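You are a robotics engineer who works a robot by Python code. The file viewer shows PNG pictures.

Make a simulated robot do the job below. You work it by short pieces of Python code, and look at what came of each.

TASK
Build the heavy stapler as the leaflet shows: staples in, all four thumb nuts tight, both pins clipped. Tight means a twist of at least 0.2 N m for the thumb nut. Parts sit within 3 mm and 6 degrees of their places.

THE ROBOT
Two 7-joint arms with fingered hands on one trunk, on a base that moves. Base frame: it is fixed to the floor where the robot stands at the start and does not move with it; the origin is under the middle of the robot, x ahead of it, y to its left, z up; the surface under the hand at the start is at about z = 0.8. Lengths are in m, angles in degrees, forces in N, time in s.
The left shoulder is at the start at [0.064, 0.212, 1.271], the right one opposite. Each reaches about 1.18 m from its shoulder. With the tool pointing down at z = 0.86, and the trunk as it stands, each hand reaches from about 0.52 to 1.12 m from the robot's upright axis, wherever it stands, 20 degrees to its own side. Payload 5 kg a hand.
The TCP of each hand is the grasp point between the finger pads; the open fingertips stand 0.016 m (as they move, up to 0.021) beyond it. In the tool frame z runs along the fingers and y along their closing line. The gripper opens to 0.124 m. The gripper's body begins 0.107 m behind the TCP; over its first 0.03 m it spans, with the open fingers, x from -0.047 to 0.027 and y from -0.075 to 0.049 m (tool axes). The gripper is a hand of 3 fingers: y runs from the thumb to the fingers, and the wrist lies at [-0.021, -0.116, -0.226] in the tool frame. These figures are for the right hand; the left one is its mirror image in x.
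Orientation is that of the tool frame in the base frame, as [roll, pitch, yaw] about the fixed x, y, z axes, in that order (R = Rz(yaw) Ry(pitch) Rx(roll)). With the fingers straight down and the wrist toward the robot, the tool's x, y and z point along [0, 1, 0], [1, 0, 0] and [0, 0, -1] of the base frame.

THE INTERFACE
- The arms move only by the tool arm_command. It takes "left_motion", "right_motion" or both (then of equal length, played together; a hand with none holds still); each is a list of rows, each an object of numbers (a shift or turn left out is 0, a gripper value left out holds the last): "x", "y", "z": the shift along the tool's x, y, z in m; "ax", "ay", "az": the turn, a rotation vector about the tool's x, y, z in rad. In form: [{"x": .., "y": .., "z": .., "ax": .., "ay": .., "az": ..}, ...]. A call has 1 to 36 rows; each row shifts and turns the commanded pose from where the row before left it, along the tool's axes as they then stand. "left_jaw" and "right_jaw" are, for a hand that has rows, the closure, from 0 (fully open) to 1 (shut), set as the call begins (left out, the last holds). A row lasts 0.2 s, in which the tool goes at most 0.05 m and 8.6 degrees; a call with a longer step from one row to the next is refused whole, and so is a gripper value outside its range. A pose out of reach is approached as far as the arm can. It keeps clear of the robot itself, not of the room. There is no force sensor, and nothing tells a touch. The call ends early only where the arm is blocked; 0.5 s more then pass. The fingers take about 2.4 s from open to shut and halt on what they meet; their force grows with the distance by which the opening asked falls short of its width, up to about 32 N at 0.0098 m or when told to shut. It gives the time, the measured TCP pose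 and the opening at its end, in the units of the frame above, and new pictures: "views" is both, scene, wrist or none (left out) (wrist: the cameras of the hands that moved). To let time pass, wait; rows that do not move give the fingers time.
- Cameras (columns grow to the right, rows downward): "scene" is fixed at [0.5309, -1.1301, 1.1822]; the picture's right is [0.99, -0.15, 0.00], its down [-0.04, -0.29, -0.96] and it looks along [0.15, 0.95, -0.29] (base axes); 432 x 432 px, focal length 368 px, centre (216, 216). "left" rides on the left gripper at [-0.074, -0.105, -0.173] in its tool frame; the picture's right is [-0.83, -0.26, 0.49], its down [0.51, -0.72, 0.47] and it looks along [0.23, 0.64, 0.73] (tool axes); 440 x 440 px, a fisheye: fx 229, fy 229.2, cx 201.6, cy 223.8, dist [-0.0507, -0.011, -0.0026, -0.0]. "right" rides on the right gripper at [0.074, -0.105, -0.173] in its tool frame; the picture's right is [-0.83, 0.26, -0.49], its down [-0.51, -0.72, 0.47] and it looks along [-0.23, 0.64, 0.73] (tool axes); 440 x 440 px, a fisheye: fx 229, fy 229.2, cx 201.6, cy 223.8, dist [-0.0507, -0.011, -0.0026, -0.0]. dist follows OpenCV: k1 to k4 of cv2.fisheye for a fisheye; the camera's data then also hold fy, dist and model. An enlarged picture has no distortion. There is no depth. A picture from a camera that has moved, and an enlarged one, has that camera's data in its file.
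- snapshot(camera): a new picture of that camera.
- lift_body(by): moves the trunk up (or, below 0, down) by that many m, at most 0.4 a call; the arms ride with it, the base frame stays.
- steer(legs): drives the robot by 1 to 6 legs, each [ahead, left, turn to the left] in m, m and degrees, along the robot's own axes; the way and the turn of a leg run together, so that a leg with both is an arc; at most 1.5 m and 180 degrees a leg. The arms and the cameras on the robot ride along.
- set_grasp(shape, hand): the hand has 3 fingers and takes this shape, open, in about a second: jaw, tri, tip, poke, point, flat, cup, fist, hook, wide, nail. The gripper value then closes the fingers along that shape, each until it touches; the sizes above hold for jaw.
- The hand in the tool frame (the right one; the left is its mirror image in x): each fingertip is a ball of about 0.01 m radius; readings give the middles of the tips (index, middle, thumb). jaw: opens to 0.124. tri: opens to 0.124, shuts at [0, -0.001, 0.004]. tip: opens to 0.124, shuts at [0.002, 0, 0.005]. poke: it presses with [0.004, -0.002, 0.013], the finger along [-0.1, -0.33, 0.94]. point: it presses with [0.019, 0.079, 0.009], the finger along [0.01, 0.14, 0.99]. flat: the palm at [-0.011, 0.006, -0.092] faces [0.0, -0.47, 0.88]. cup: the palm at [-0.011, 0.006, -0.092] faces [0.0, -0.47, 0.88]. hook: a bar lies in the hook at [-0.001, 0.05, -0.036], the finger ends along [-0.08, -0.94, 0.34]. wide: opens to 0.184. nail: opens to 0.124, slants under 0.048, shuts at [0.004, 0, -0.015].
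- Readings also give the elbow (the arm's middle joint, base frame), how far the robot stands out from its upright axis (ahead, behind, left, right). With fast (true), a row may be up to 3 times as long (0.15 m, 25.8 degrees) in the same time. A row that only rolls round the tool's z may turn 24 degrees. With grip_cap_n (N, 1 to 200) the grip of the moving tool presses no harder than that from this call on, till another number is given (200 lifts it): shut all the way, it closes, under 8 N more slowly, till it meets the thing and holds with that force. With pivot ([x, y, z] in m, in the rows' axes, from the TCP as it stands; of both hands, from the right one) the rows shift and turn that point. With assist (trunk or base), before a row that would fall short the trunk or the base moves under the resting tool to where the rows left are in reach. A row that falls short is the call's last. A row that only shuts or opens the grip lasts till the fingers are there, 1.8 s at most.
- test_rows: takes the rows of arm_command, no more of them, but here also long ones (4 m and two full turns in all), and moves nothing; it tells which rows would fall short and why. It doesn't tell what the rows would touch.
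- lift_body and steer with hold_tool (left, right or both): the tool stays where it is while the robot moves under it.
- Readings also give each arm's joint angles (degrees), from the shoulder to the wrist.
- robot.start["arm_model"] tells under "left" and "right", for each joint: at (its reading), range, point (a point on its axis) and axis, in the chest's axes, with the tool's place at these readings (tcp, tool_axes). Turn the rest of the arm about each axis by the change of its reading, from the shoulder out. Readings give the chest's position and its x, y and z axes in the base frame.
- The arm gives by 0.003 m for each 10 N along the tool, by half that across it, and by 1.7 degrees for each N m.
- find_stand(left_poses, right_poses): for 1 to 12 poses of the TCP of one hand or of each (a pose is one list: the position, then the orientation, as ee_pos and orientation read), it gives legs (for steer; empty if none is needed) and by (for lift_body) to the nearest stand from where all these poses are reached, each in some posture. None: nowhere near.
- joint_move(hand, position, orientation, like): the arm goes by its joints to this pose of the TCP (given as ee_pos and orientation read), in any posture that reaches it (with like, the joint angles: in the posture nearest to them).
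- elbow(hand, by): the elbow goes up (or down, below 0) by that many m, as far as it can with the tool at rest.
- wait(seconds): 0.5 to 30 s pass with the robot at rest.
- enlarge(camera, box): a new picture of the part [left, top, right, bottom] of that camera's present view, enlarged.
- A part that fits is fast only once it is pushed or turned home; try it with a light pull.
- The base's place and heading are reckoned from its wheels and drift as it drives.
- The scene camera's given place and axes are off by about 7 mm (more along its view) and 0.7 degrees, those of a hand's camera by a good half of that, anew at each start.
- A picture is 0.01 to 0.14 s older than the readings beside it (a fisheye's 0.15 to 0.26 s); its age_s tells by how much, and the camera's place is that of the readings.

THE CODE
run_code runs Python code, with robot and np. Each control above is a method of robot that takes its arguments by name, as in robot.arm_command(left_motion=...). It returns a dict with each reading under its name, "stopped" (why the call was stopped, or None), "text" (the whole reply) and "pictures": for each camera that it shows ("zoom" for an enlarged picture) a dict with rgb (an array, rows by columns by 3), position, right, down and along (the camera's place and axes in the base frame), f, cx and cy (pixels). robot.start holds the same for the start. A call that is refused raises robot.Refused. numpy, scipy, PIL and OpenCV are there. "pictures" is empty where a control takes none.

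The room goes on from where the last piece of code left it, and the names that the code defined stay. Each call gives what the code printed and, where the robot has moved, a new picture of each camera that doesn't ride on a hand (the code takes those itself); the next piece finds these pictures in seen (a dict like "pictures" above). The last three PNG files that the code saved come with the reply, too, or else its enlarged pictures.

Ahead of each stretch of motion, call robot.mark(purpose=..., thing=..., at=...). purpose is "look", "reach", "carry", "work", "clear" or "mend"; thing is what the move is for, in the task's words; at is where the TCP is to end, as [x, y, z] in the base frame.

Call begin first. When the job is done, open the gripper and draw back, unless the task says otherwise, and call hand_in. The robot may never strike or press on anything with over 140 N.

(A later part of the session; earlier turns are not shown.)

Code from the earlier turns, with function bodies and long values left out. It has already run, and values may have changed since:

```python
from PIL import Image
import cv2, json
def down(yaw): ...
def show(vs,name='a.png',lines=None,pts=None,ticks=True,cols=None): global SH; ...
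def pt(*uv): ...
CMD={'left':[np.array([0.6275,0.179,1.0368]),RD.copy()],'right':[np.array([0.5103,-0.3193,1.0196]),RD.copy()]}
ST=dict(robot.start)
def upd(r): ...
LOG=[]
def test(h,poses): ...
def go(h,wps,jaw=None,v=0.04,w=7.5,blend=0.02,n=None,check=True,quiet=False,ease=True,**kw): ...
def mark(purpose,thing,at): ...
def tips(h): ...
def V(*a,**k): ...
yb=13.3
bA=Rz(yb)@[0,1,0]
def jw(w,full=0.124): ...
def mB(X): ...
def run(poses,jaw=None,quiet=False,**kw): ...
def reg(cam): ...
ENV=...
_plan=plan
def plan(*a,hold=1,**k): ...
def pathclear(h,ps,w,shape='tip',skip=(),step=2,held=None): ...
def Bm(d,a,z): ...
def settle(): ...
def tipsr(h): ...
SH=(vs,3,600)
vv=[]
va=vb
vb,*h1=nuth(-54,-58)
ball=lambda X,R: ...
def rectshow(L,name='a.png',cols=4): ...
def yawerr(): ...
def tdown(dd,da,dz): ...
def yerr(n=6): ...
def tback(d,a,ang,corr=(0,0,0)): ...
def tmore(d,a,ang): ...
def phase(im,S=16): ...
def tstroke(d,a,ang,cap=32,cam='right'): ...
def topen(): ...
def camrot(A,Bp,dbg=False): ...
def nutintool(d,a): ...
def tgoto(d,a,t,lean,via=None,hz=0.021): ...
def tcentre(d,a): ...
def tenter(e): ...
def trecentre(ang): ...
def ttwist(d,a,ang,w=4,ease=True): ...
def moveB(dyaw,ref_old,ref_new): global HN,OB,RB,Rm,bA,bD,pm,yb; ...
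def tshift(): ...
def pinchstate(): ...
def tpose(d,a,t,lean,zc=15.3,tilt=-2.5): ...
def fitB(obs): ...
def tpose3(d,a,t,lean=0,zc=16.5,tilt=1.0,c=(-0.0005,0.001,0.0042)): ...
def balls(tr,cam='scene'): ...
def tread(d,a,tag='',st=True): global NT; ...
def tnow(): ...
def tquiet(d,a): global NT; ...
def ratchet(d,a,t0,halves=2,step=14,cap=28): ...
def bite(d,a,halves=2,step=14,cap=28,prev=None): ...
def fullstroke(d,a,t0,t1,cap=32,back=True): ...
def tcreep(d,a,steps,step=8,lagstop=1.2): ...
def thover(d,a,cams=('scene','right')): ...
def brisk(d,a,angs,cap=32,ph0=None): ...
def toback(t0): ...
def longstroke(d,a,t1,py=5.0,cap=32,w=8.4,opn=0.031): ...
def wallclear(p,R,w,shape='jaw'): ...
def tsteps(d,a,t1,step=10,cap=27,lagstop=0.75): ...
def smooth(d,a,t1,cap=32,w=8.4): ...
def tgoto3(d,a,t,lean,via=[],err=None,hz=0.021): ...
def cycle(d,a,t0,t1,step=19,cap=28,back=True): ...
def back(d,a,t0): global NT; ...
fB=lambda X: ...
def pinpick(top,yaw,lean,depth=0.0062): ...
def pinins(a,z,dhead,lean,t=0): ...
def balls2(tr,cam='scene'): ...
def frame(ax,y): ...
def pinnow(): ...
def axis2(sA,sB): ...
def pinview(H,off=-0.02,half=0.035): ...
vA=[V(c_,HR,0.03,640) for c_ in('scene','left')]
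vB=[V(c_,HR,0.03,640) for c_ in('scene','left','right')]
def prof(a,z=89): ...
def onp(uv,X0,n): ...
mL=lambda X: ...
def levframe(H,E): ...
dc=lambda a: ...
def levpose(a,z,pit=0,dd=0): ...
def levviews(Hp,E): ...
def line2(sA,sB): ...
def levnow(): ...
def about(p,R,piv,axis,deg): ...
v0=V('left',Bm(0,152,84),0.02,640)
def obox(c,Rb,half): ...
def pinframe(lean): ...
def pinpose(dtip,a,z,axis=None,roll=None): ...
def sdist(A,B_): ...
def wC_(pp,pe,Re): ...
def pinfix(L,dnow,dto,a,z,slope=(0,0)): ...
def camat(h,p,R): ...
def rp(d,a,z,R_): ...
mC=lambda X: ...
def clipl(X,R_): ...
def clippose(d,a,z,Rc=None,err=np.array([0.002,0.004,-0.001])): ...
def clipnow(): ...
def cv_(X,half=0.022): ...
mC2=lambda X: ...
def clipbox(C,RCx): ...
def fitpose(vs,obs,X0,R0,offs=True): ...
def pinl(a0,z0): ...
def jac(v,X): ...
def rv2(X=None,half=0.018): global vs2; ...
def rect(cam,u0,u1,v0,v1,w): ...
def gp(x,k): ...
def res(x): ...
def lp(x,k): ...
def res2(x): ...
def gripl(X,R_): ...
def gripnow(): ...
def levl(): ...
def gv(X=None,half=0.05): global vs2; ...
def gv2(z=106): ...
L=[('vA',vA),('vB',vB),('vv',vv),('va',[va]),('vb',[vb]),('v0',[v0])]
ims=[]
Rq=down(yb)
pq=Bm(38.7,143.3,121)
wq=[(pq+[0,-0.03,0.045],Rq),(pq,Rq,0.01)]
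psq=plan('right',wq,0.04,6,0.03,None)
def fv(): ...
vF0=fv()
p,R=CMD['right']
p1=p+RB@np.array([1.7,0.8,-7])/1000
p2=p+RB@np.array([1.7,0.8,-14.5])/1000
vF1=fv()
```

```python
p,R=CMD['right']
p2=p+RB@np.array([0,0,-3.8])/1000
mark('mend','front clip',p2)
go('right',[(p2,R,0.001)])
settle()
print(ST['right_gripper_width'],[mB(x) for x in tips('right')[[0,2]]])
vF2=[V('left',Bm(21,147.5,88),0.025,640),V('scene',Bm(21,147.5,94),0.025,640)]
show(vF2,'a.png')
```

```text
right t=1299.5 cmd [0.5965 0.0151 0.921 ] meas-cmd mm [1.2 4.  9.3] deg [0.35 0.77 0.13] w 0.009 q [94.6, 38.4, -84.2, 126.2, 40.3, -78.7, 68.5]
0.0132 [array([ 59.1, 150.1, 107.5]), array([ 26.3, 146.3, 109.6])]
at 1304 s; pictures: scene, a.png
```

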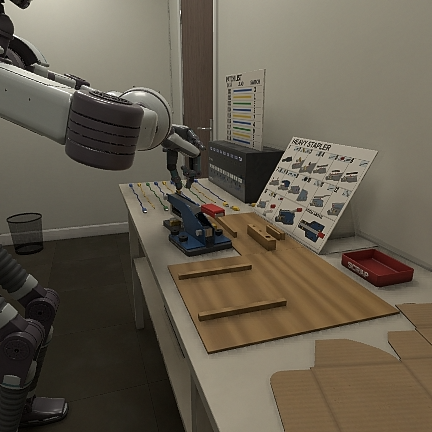

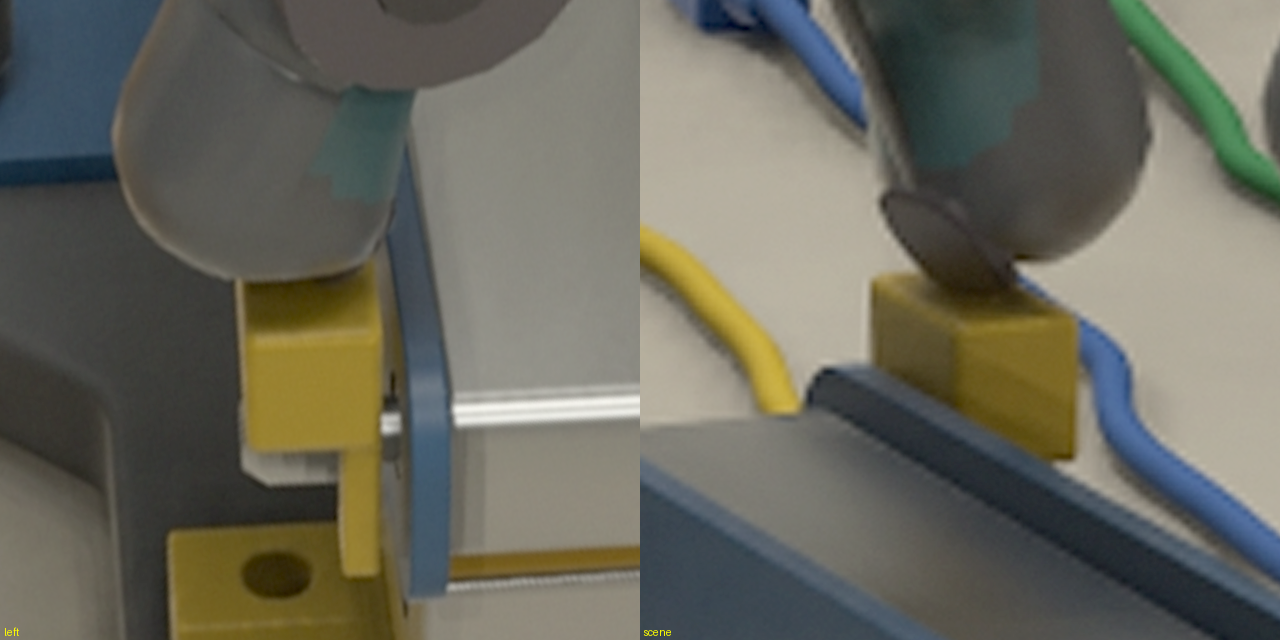

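```python
p,R=CMD['right']
p2=p+RB@np.array([0,0,30])/1000
mark('clear','front clip',p2)
go('right',[(p+[0,0,0.012],R,0.003),(p2,R,0.008)],blend=0.002)
settle();reg('right');reg('left')
ims=[]
for c_ in('scene','left','right'):
    ims.append(np.hstack([rect(c_,0.36,0.415,0.765,0.842,640)[:630],rect(c_,0.52,0.575,0.735,0.812,640)[:630]]))
Image.fromarray(np.vstack(ims)).save('a.png')
```

```text
right t=1306.4 cmd [0.5965 0.0151 0.951 ] meas-cmd mm [0.3 3.5 1.1] deg [ 0.18  0.39 -0.07] w 0.0115 q [96.1, 38.4, -83.2, 127.2, 41.9, -80.1, 68.6]
right leaf pts 43 true-cmd mm [0.9 3.2 1.3] deg [0.28 0.32 0.06]
left leaf pts 114 true-cmd mm [ 0.8 -0.6  1.2] deg [ 0.36  0.24 -0.03]
at 1327 s; pictures: scene, a.png
```

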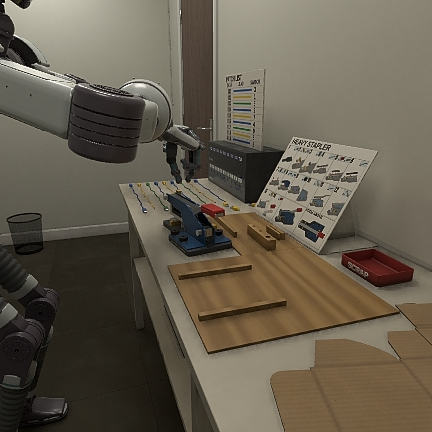

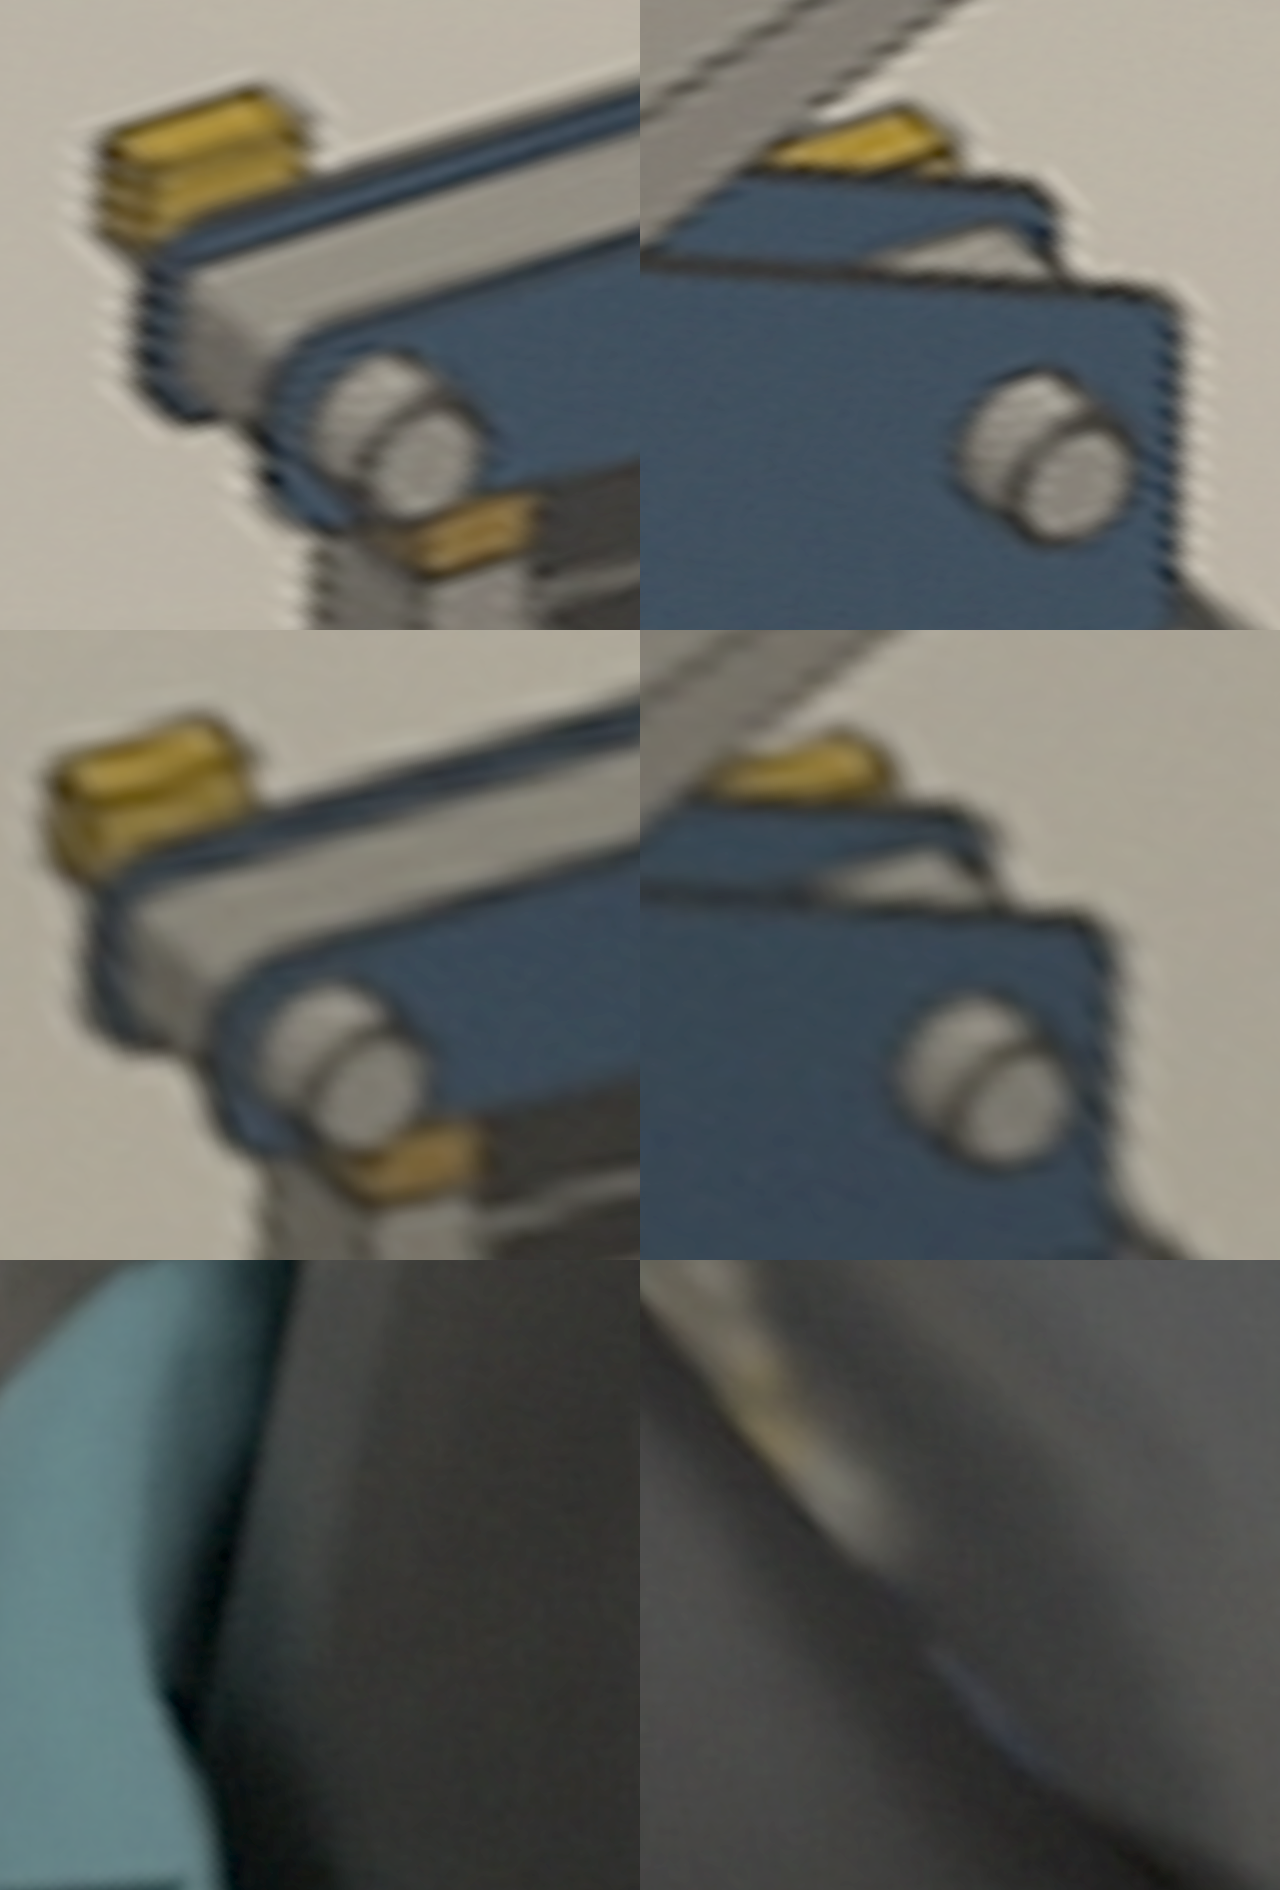

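```python
sts=[vF0[1],vF1[1],vF2[1]]
now=V('scene',Bm(0,147.5,84),0.04,640)
sts.append(now)
X1,X2,X3=Bm(22,147.5,90),Bm(-22,147.5,79),Bm(-15,120,80)
rows=[]
for X in(X1,X2):
    ims=[V('scene',X,0.015,480,s=v_['s'],T=v_['T'])['rgb'] for v_ in sts];rows.append(np.hstack(ims))
    def sh(a,b,box):
        x0,y0,x1,y1=box;A=cv2.cvtColor(a,cv2.COLOR_RGB2GRAY).astype(np.float32)[y0:y1,x0:x1];Bq=cv2.cvtColor(b,cv2.COLOR_RGB2GRAY).astype(np.float32)[y0:y1,x0:x1]
        W=np.eye(2,3,dtype=np.float32);_,W=cv2.findTransformECC(A,Bq,W,cv2.MOTION_TRANSLATION,(3,100,1e-6),None,5);return (W[:,2]/16).round(2)
    for i in(1,2,3):
        try: print(i,sh(ims[0],ims[i],(80,200,400,380) if X is X1 else (110,100,340,380)))
        except Exception as e: print(e)
Image.fromarray(np.vstack(rows)).save('a.png')
```

```text
1 [-0.05  0.02]
2 [-0.05  0.02]
3 [0.01 0.01]
1 [-0.    0.03]
2 [-0.    0.03]
3 [-0.02  0.  ]
at 1330 s; pictures: a.png
```

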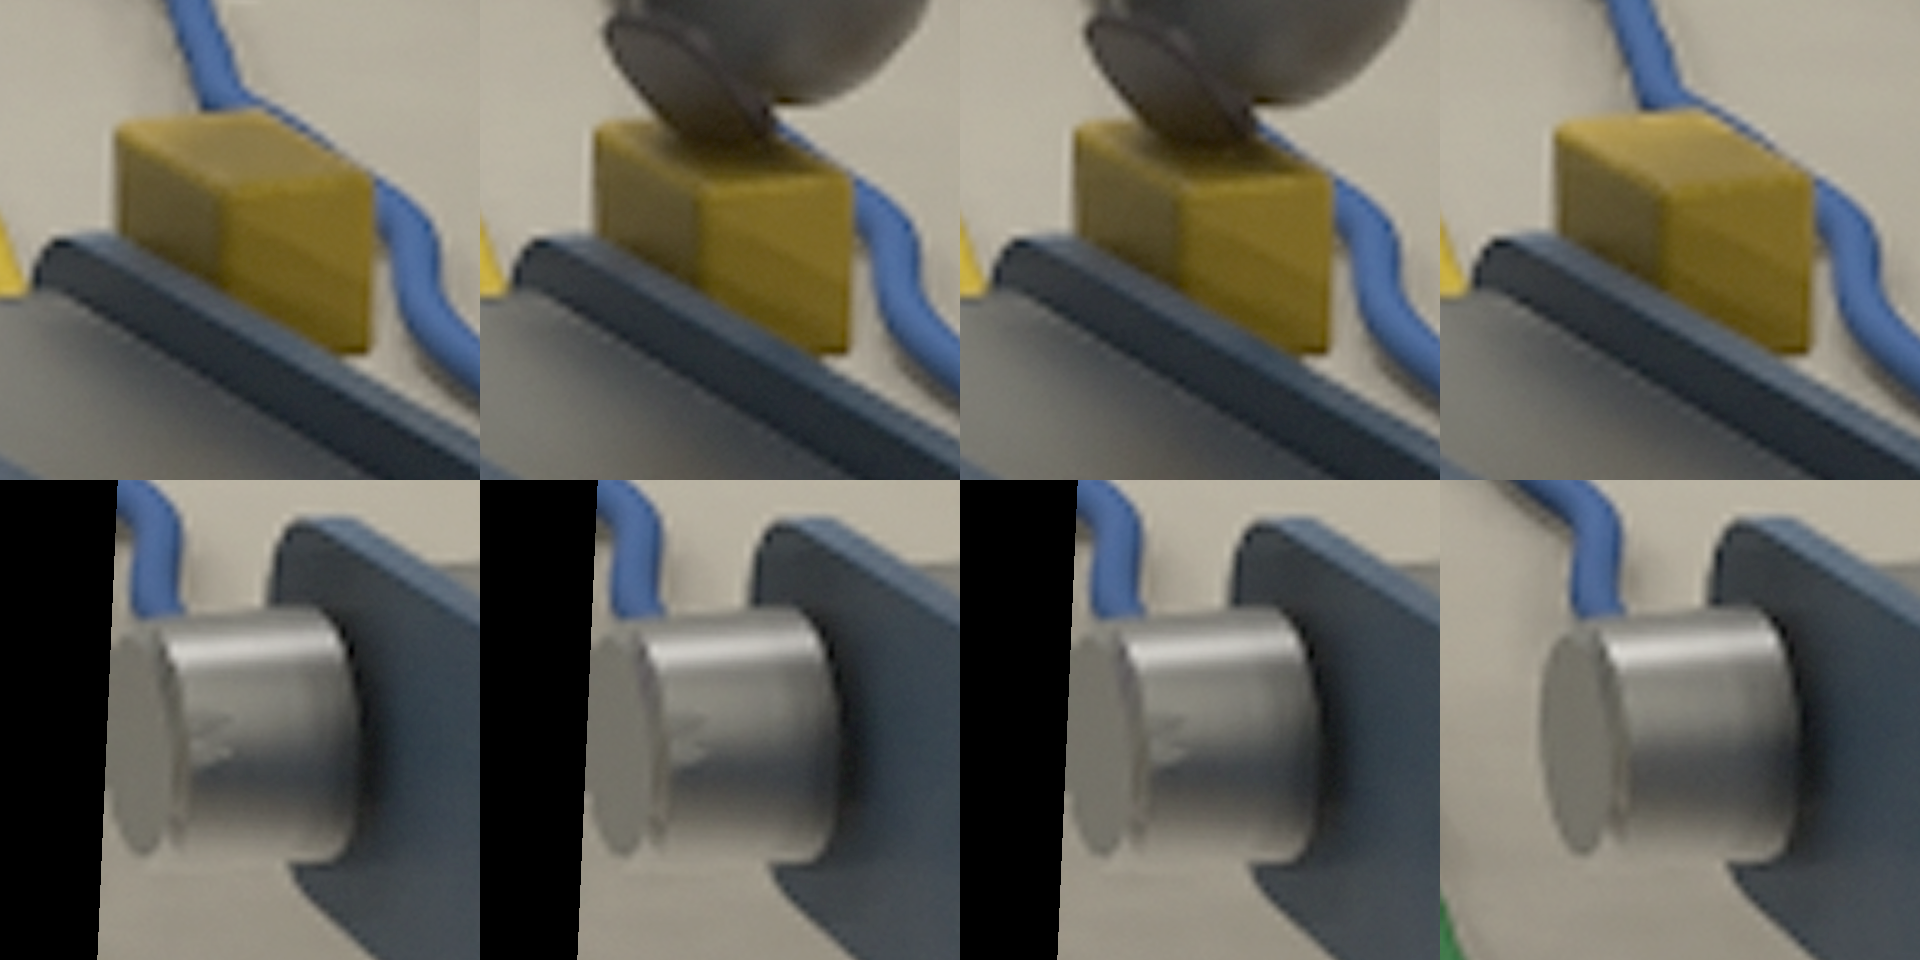

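```python
vs=[V('scene',Bm(0,147.5,86),0.034,640),V('right',Bm(0,147.5,86),0.034,640),V('left',Bm(0,147.5,86),0.034,640),V('scene',Bm(0,-90,42),0.034,640),V('right',Bm(0,-90,42),0.034,640),V('left',Bm(0,-90,42),0.034,640)]
show(vs,'a.png')
```

```text
at 1340 s; pictures: a.png
```

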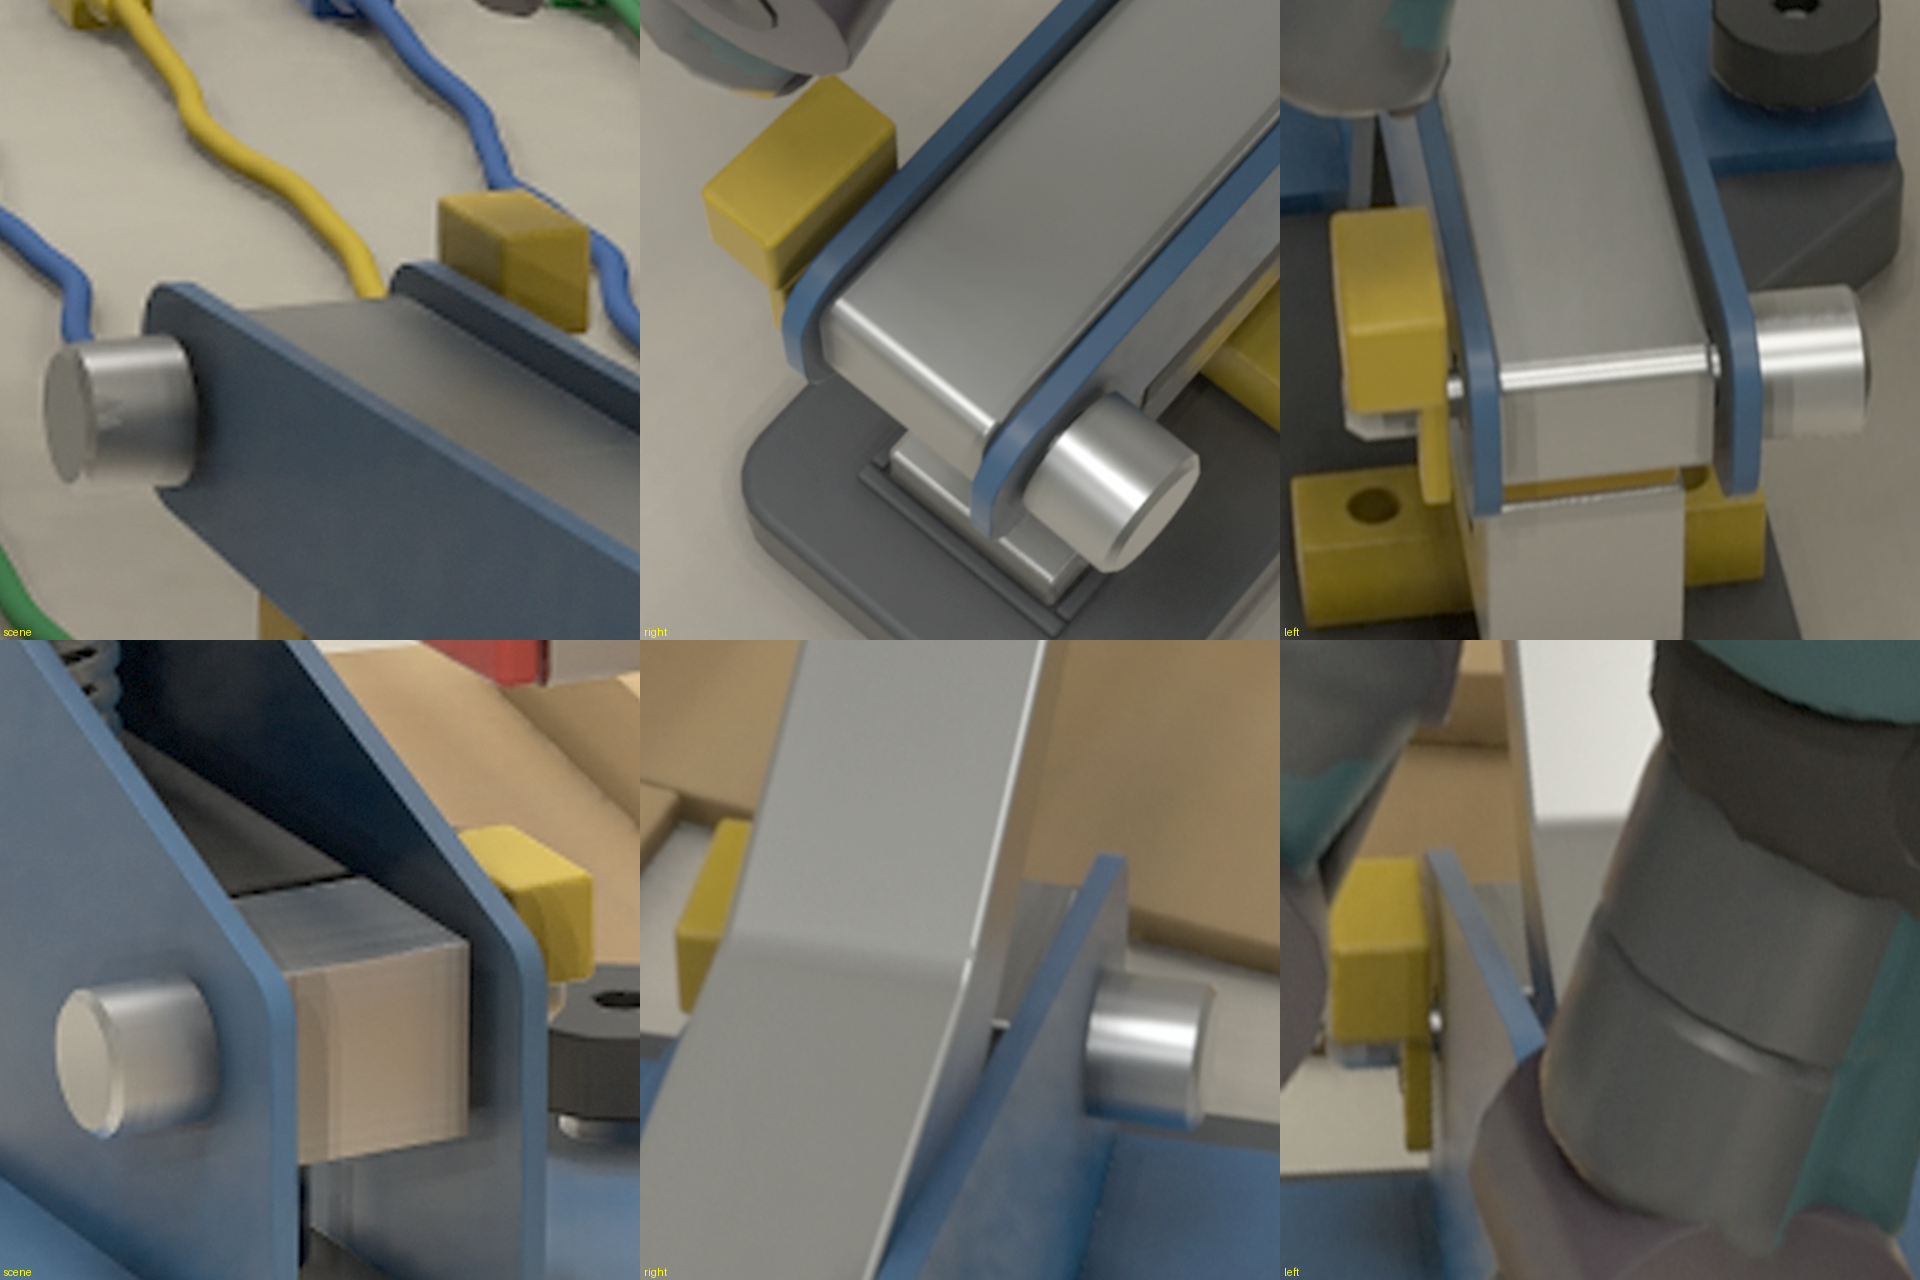

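```python
vs=SH[0]
def ray(i,uv):
    v=vs[i];u=np.array(uv)-[640*(i%3),640*(i//3)];d=v['along']+(u[0]-v['cx'])/v['f']*v['right']+(u[1]-v['cy'])/v['f']*v['down'];return v['position'],d/np.linalg.norm(d)
def ona(i,uv,a):
    o,d=ray(i,uv);t=((Bm(0,a,0)-o)@bA)/(d@bA);return mB(o+t*d)
for a in(146.5,147.5,148.5): print('front',ona(0,(66,412),a),ona(0,(514,213.5),a))
for a in(-91,-90,-89): print('rear',ona(3,(82,1061),a),ona(3,(510,857),a))
print(pt((66,412),(1160,516)),pt((514,213.5),(800,162),(1388,268)))
print(mB(pt((66,412),(1160,516))[0]),mB(pt((514,213.5),(800,162),(1388,268))[0]),mB(pt((82,1061),(1205,1055))[0]),mB(pt((510,857),(1378,903))[0]))
```

```text
front [-29.2 146.5  78.9] [ 21.9 146.5  96. ]
front [-28.8 147.5  78.6] [ 22.3 147.5  95.7]
front [-28.5 148.5  78.3] [ 22.7 148.5  95.4]
rear [-28.6 -91.   35.6] [ 22.3 -91.   50.4]
rear [-28.1 -90.   35.2] [ 22.8 -90.   50.1]
rear [-27.6 -89.   34.8] [ 23.4 -89.   49.7]
Traceback (most recent call last):
  File "code12", line 56, in pt
    def pt(*uv): return tri(*[pr(*x) for x in uv])
                              ~~^^^^
  File "code30", line 4, in pr
    def pr(u,v,sh=None): return wray(u,v,sh)
                                ~~~~^^^^^^^^
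  File "code30", line 3, in wray
    s,d=camdir(u,v,sh);R,p=spose(s);return p,R@d
        ~~~~~~^^^^^^^^
  File "code28", line 10, in camdir
    vs,cols,w=sh or SH; i=int(u//w)+cols*int(v//w);vw=vs[i];o,d=ray(vw,u%w,v%w)
                                                                ~~~^^^^^^^^^^^^
TypeError: ray() takes 2 positional arguments but 3 were given
at 1340 s; pictures: none, as the robot has not moved
```

```python
def ray(v,u,w):
    d=v['along']+(u-v['cx'])/v['f']*v['right']+(w-v['cy'])/v['f']*v['down'];return np.array(v['position']),d/np.linalg.norm(d)
for uv in [((66,412),(1160,516)),((514,213.5),(800,162),(1388,268)),((82,1061),(1205,1055)),((510,857),(1378,903))]:
    X_,r_=pt(*uv);print(mB(X_),r_)
ENV['grip']=obox(Bm(-1.5,-130.4,103.1),RB,[0.01665,0.033,0.0085])
ENV['clipR']=obox(Bm(22.8,-90,44.2),RB,[0.00515,0.01015,0.0059])
ins=[l for l in LOG if l[0]=='right' and np.linalg.norm(l[1]-[0.665,-0.2142,0.8685])<2e-4][-1]
Rins=ins[2];print(mB(ins[1]),Rins)
tp=np.array([[0.0028,0.0150,0.0061],[0.0007,-0.0170,0.0044]])
print([(RB.T@Rins@t_*1000).round(1) for t_ in tp])
for ex in(0,2,4):
    Rk=about(ins[1],Rins,ins[1],bA,ex)[1]
    mid=Rk@tp.mean(0);pk=Bm(26.3,-90,47.3)-mid
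    print(ex,mB(pk));_=pathclear('right',_plan('right',[(pk+RB@np.array([0.02,0,0.06]),Rk),(pk,Rk)],0.03,6,0.02,None)[-1:],0.028,'tip',skip=('clipR',),step=1)
```

```text
[-28.6 148.4  78.3] [0.0001, 0.0001]
[ 22.1 147.6  95.7] [0.0002, 0.0004, 0.0003]
[-27.1 -88.4  34.6] [0.0002, 0.0002]
[ 23.3 -89.7  50. ] [0.0003, 0.0003]
[ 24.8 -94.7  50.3] [[-0.9523 -0.247  -0.1792]
 [-0.2511  0.968   0.0003]
 [ 0.1734  0.0452 -0.9838]]
[array([-2.2, 15.6, -4.8]), array([ -3.2, -16.5,  -5. ])]
0 [ 29.  -89.5  52.2]
right 1 rows; ik err 0.0 end q [ 89.  48. -74.  86. 114. -81. -70.] cam 6 [('plateB', (0.8, 0)), ('grip', (2.0, 0)), ('lever', (5.7, 0))]
2 [ 29.2 -89.5  52.1]
right 1 rows; ik err 0.0 end q [ 90.  47. -75.  84. 115. -82. -70.] cam 4 [('plateB', (0.8, 0)), ('grip', (3.7, 0)), ('pinR', (6.3, 0))]
4 [ 29.3 -89.5  52. ]
right 1 rows; ik err 0.0 end q [ 89.  46. -74.  83. 115. -84. -69.] cam 1 [('plateB', (0.8, 0)), ('grip', (5.2, 0)), ('pinR', (6.3, 0))]
at 1340 s; pictures: none, as the robot has not moved
```

```python
Rk=about(ins[1],Rins,ins[1],bA,1.0)[1]
tt=(RB.T@Rk@tp.T).T*1000;yw=np.degrees(np.arctan2(tt[0,0]-tt[1,0],tt[0,1]-tt[1,1]));print(yw)
Rk=about(ins[1],Rk,ins[1],[0,0,1.],yw+0.5)[1]
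errk=np.array([0.0012,0.005,-0.0005])
pk=Bm(26.5,-90,47.3)-Rk@tp.mean(0)-errk
ph=pk+RB@np.array([0.008,0,0.024])
p,R=CMD['right']
wk=[(Bm(65,40,145),down(62)),(pk+RB@np.array([0.028,0,0.065]),Rk),(ph,Rk,0.012)]
psk=plan('right',wk,0.04,7,0.03,None)
print(test('right',psk),test('right',psk+[(pk,Rk)]))
_=pathclear('right',[(a_+errk,b_) for a_,b_ in psk],0.030,'tip',step=1)
mark('mend','rear clip',ph)
run({'right':psk},{'right':jw(0.032)},grip_cap_n=6)
settle();reg('right');reg('left')
print(ST['right_gripper_width'],[mB(x) for x in tipsr('right')[[0,2]]])
def kv():
    vs=[V('scene',Bm(23,-90,52),0.032,640),V('left',Bm(23,-90,48),0.032,640),V('left',Bm(20,-110,95),0.05,640)]
    show(vs,'a.png',pts=tipsr('right')[[0,2]]);return vs
k0=kv()
```

```text
1.8373141881470276
True True
right 19 rows; ik err 0.0 end q [ 94.  47. -79.  84. 118. -82. -72.] cam 3 [('grip', (9.9, 17)), ('lever', (13.6, 17)), ('plateB', (15.1, 17)), ('clipF', (24.9, 0))]
right t=1346.0 cmd [ 0.6737 -0.2099  0.8949] meas-cmd mm [-0.3  4.2  0.2] deg [ 0.53  0.18 -0.3 ] w 0.0296 q [94.8, 47.3, -80.1, 83.8, 119.0, -81.4, -72.3]
right leaf pts 15 true-cmd mm [0.4 4.6 0. ] deg [ 0.45  0.36 -0.36]
left leaf pts 114 true-cmd mm [ 0.8 -0.6  1.2] deg [ 0.36  0.24 -0.03]
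0.0296 [array([ 35.8, -64.3,  73.5]), array([  33.4, -116.1,   71.7])]
at 1366 s; pictures: scene, a.png
```

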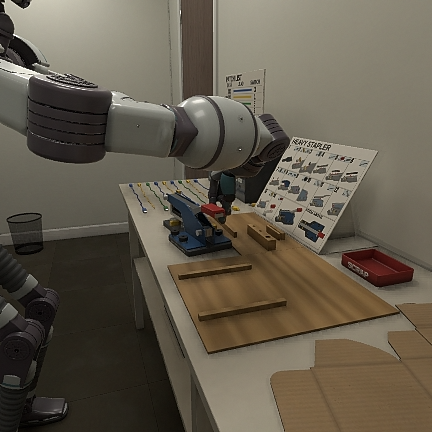

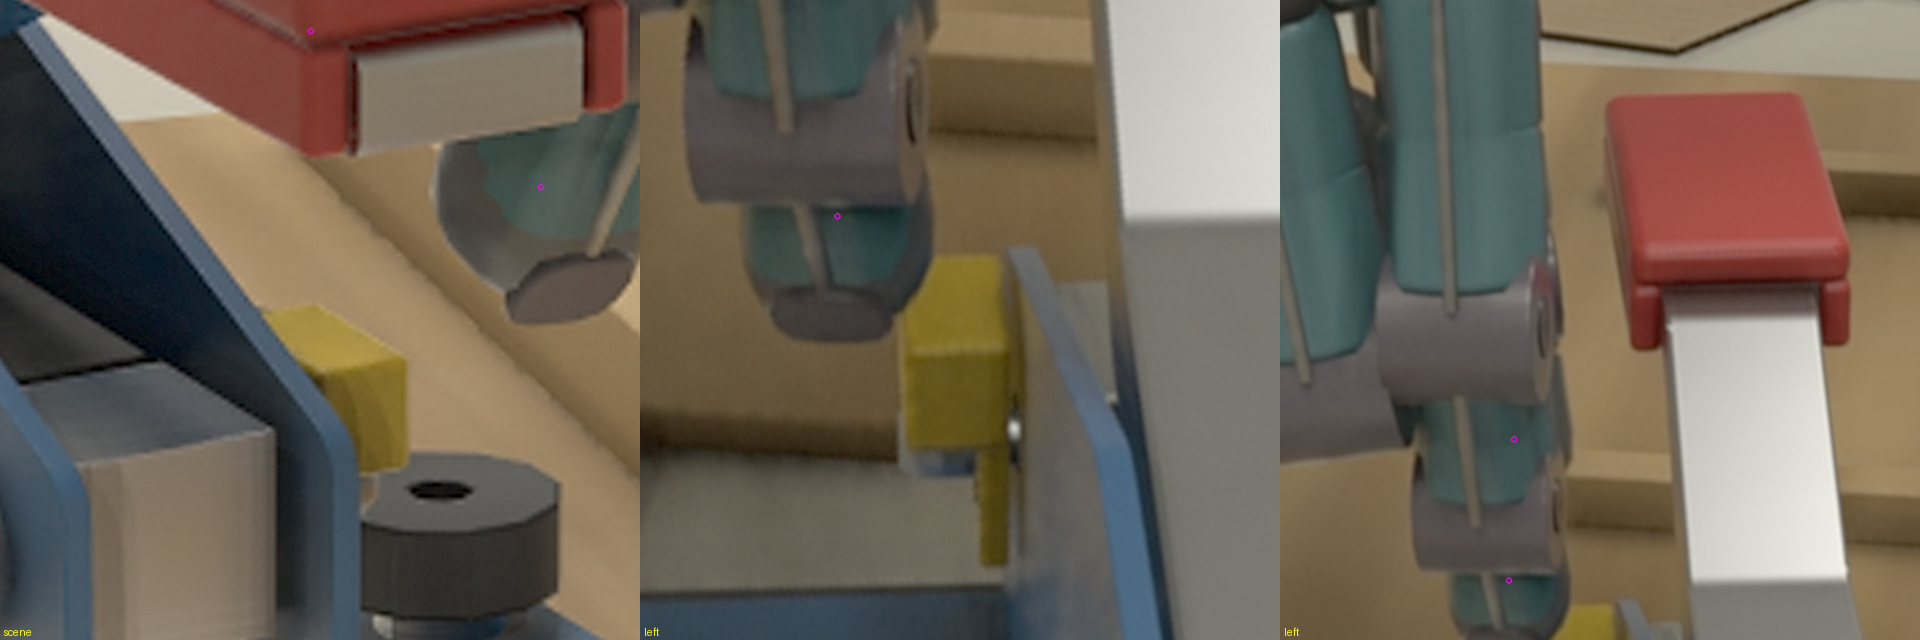

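```python
p,R=CMD['right']
p2=p+RB@np.array([-6.8,0.8,-24.7])/1000
mark('mend','rear clip',p2)
go('right',[(p+RB@np.array([-5.2,0.8,-14])/1000,R,0.004),(p2,R,0.002)],blend=0.003)
settle();reg('left')
print(ST['right_gripper_width'],[mB(x) for x in tipsr('right')[[0,2]]])
k1=kv()
```

```text
right t=1368.9 cmd [ 0.667  -0.2115  0.8702] meas-cmd mm [ 1.1  3.4 -0.8] deg [ 0.5   0.28 -0.4 ] w 0.0296 q [92.7, 47.4, -80.1, 83.8, 118.0, -80.1, -73.4]
left leaf pts 114 true-cmd mm [ 0.7 -0.6  1.3] deg [ 0.37  0.24 -0.02]
0.0296 [array([ 27.6, -63.8,  49.8]), array([  25.2, -115.6,   47.9])]
at 1381 s; pictures: scene, a.png
```

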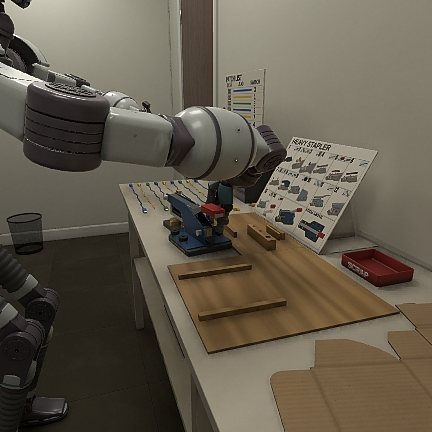

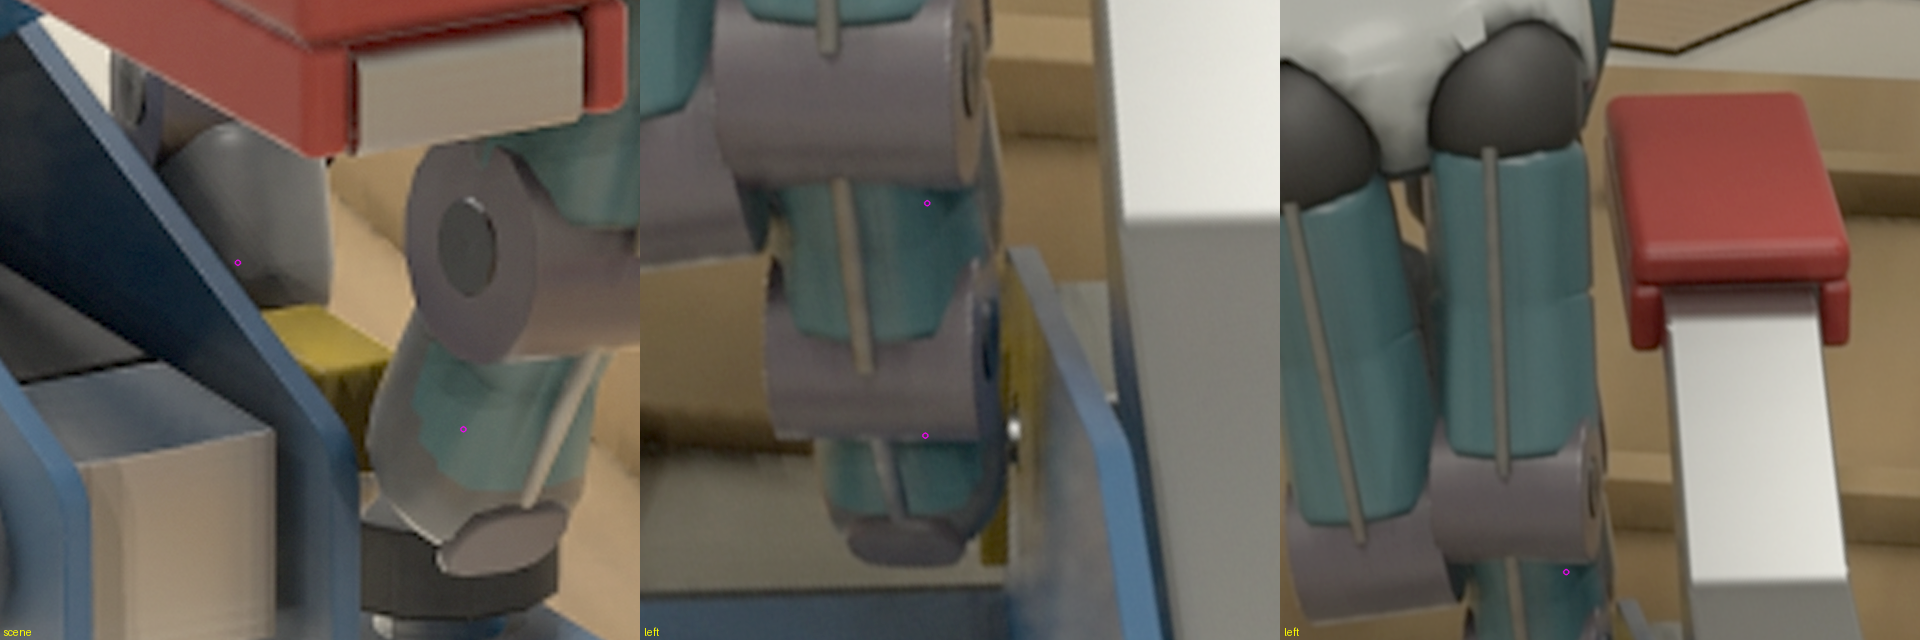

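```python
p,R=CMD['right']
p2=p+RB@np.array([-1.1,0,0])/1000
run({'right':[(p2,R)]*2+[(p2,R)]*7},{'right':1.0},grip_cap_n=6)
settle();reg('left')
print(ST['right_gripper_width'],[mB(x) for x in tipsr('right')[[0,2]]])
def kv2():
    vs=[V('scene',Bm(22,-90,44),0.022,640),V('left',Bm(22,-90,38),0.022,640),V('scene',Bm(-20,-90,35),0.022,640)]
    show(vs,'a.png');return vs
k2=kv2()
```

```text
right t=1384.8 cmd [ 0.666  -0.2119  0.8702] meas-cmd mm [ 0.6  3.6 -0.2] deg [ 0.31  0.22 -0.56] w 0.0152 q [92.7, 47.5, -80.1, 83.9, 117.9, -80.1, -73.3]
left leaf pts 114 true-cmd mm [ 0.9 -0.8  1.2] deg [ 0.37  0.24 -0.02]
0.0152 [array([ 26.4, -73. ,  48.6]), array([  26.7, -109.1,   47.3])]
at 1395 s; pictures: scene, a.png
```

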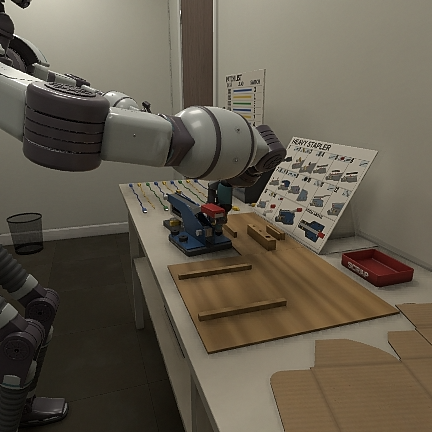

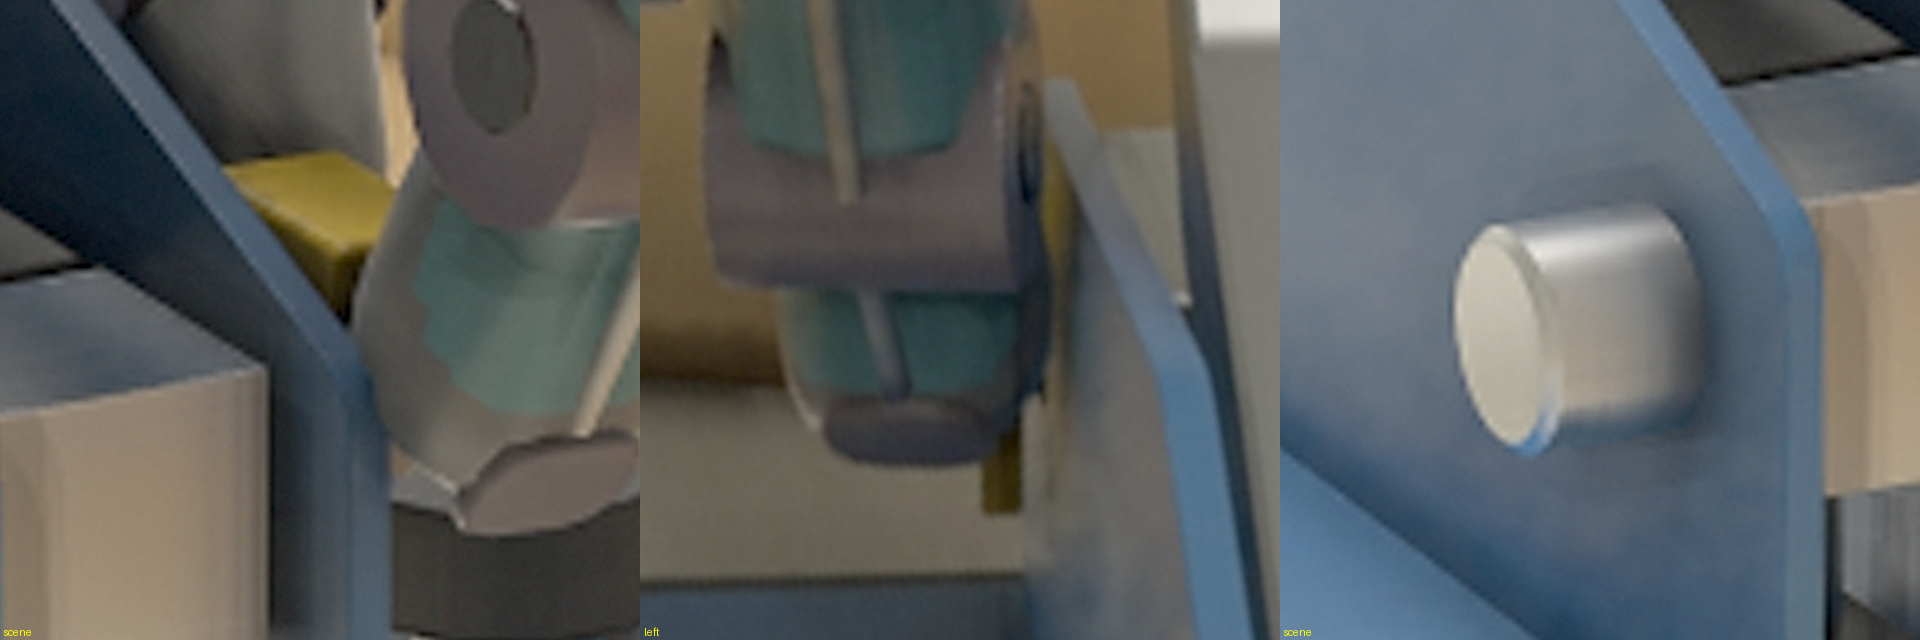

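```python
p,R=CMD['right']
p2=p+RB@np.array([0,0,2.2])/1000
mark('work','rear clip',p2)
go('right',[(p2,R,0.0007)])
settle();reg('left')
print(ST['right_gripper_width'],[mB(x) for x in tipsr('right')[[0,2]]])
k3=kv2()
pre=[V('scene',Bm(22,-90,44),0.022,640,s=k0[0]['s'],T=k0[0]['T']),V('left',Bm(22,-90,38),0.022,640,s=k0[1]['s'],T=k0[1]['T']),V('scene',Bm(-20,-90,35),0.022,640,s=k0[0]['s'],T=k0[0]['T'])]
show(pre+k2+k3,'a.png')
```

```text
right t=1397.5 cmd [ 0.666  -0.2119  0.8724] meas-cmd mm [ 2.   4.6 -1.6] deg [ 0.31  0.22 -0.46] w 0.0141 q [92.7, 47.6, -80.0, 84.1, 117.9, -80.1, -73.2]
left leaf pts 114 true-cmd mm [ 1.4 -0.6  1. ] deg [ 0.36  0.27 -0.05]
0.0138 [array([ 26.9, -72.6,  50.2]), array([  26.5, -108.9,   49.4])]
at 1408 s; pictures: scene, a.png
```

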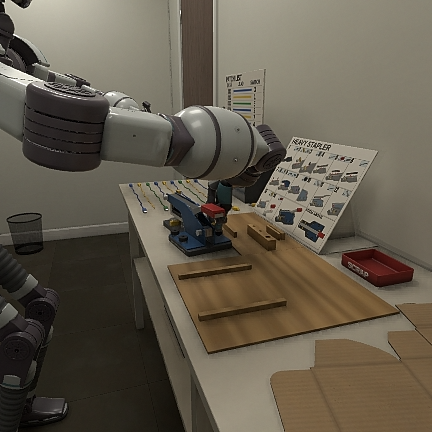

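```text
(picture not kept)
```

```python
p,R=CMD['right']
p0=p+RB@np.array([0.3,0,-1.2])/1000
eR=np.array([0.58,-0.40,1.05])
mark('clear','rear clip',eR)
run({'right':[(p0,R)]*4},{'right':jw(0.032)},quiet=True)
print(ST['right_gripper_width']);assert ST['right_gripper_width']>0.024
wz=[(p0+RB@np.array([0.006,0,0.016]),R,0.004),(p0+RB@np.array([0.03,0,0.07]),R,0.015),(Bm(65,-130,185),down(75),0.03)]
psz=plan('right',wz+[(eR,down(20))],0.035,7,0.02,None)
print(test('right',psz))
_=pathclear('right',[(a_+errk,b_) for a_,b_ in psz],0.030,'tip',step=1,skip=('clipR',))
k_=[i for i,(a_,b_) in enumerate(psz) if mB(a_)[2]>165][0];print(k_,len(psz))
_=pathclear('right',[(a_+errk,b_) for a_,b_ in psz[k_:]],0.124,'tip',step=1)
run({'right':psz[:k_]},quiet=True)
run({'right':psz[k_:]},{'right':0.0})
upd(robot.wait(seconds=1.5));settle();reg('left');reg('right')
vs=[V('scene',Bm(22,-90,44),0.022,640),V('left',Bm(22,-90,38),0.022,640),V('left',Bm(21,147.5,83),0.022,640),V('scene',Bm(-1.5,-163,102),0.022,640),V('scene',Bm(0,-10,55),0.14,640),V('left',Bm(0,20,50),0.14,640)]
show(vs,'a.png');print(ST['right_gripper_width'],ST['left_gripper_width'])
```

```text
0.0295
True
right 24 rows; ik err 0.0 end q [ 89.  90. -64. 126.  78. -55.  20.] cam 89 [('plateB', (3.0, 0)), ('grip', (5.3, 0)), ('pinR', (6.9, 0)), ('lever', (11.8, 3))]
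12 24
right 12 rows; ik err 0.0 end q [ 90.  90. -65. 126.  78. -55.  20.] cam 89 [('grip', (50.6, 0)), ('lever', (56.4, 0)), ('plateB', (118.1, 0)), ('clipR', (142.3, 4))]
right t=1418.1 cmd [ 0.58 -0.4   1.05] meas-cmd mm [ 0.8  2.3 -1.8] deg [ 0.47  0.17 -0.2 ] w 0.1111 q [101.0, 89.7, -76.3, 125.9, 78.6, -54.8, 20.1]
left leaf pts 114 true-cmd mm [ 0.7 -0.5  1.4] deg [ 0.36  0.25 -0.03]
right leaf pts 115 true-cmd mm [ 1.3  2.1 -1.4] deg [ 0.38 -0.03 -0.04]
0.1111 0.1133
at 1448 s; pictures: scene, a.png
```

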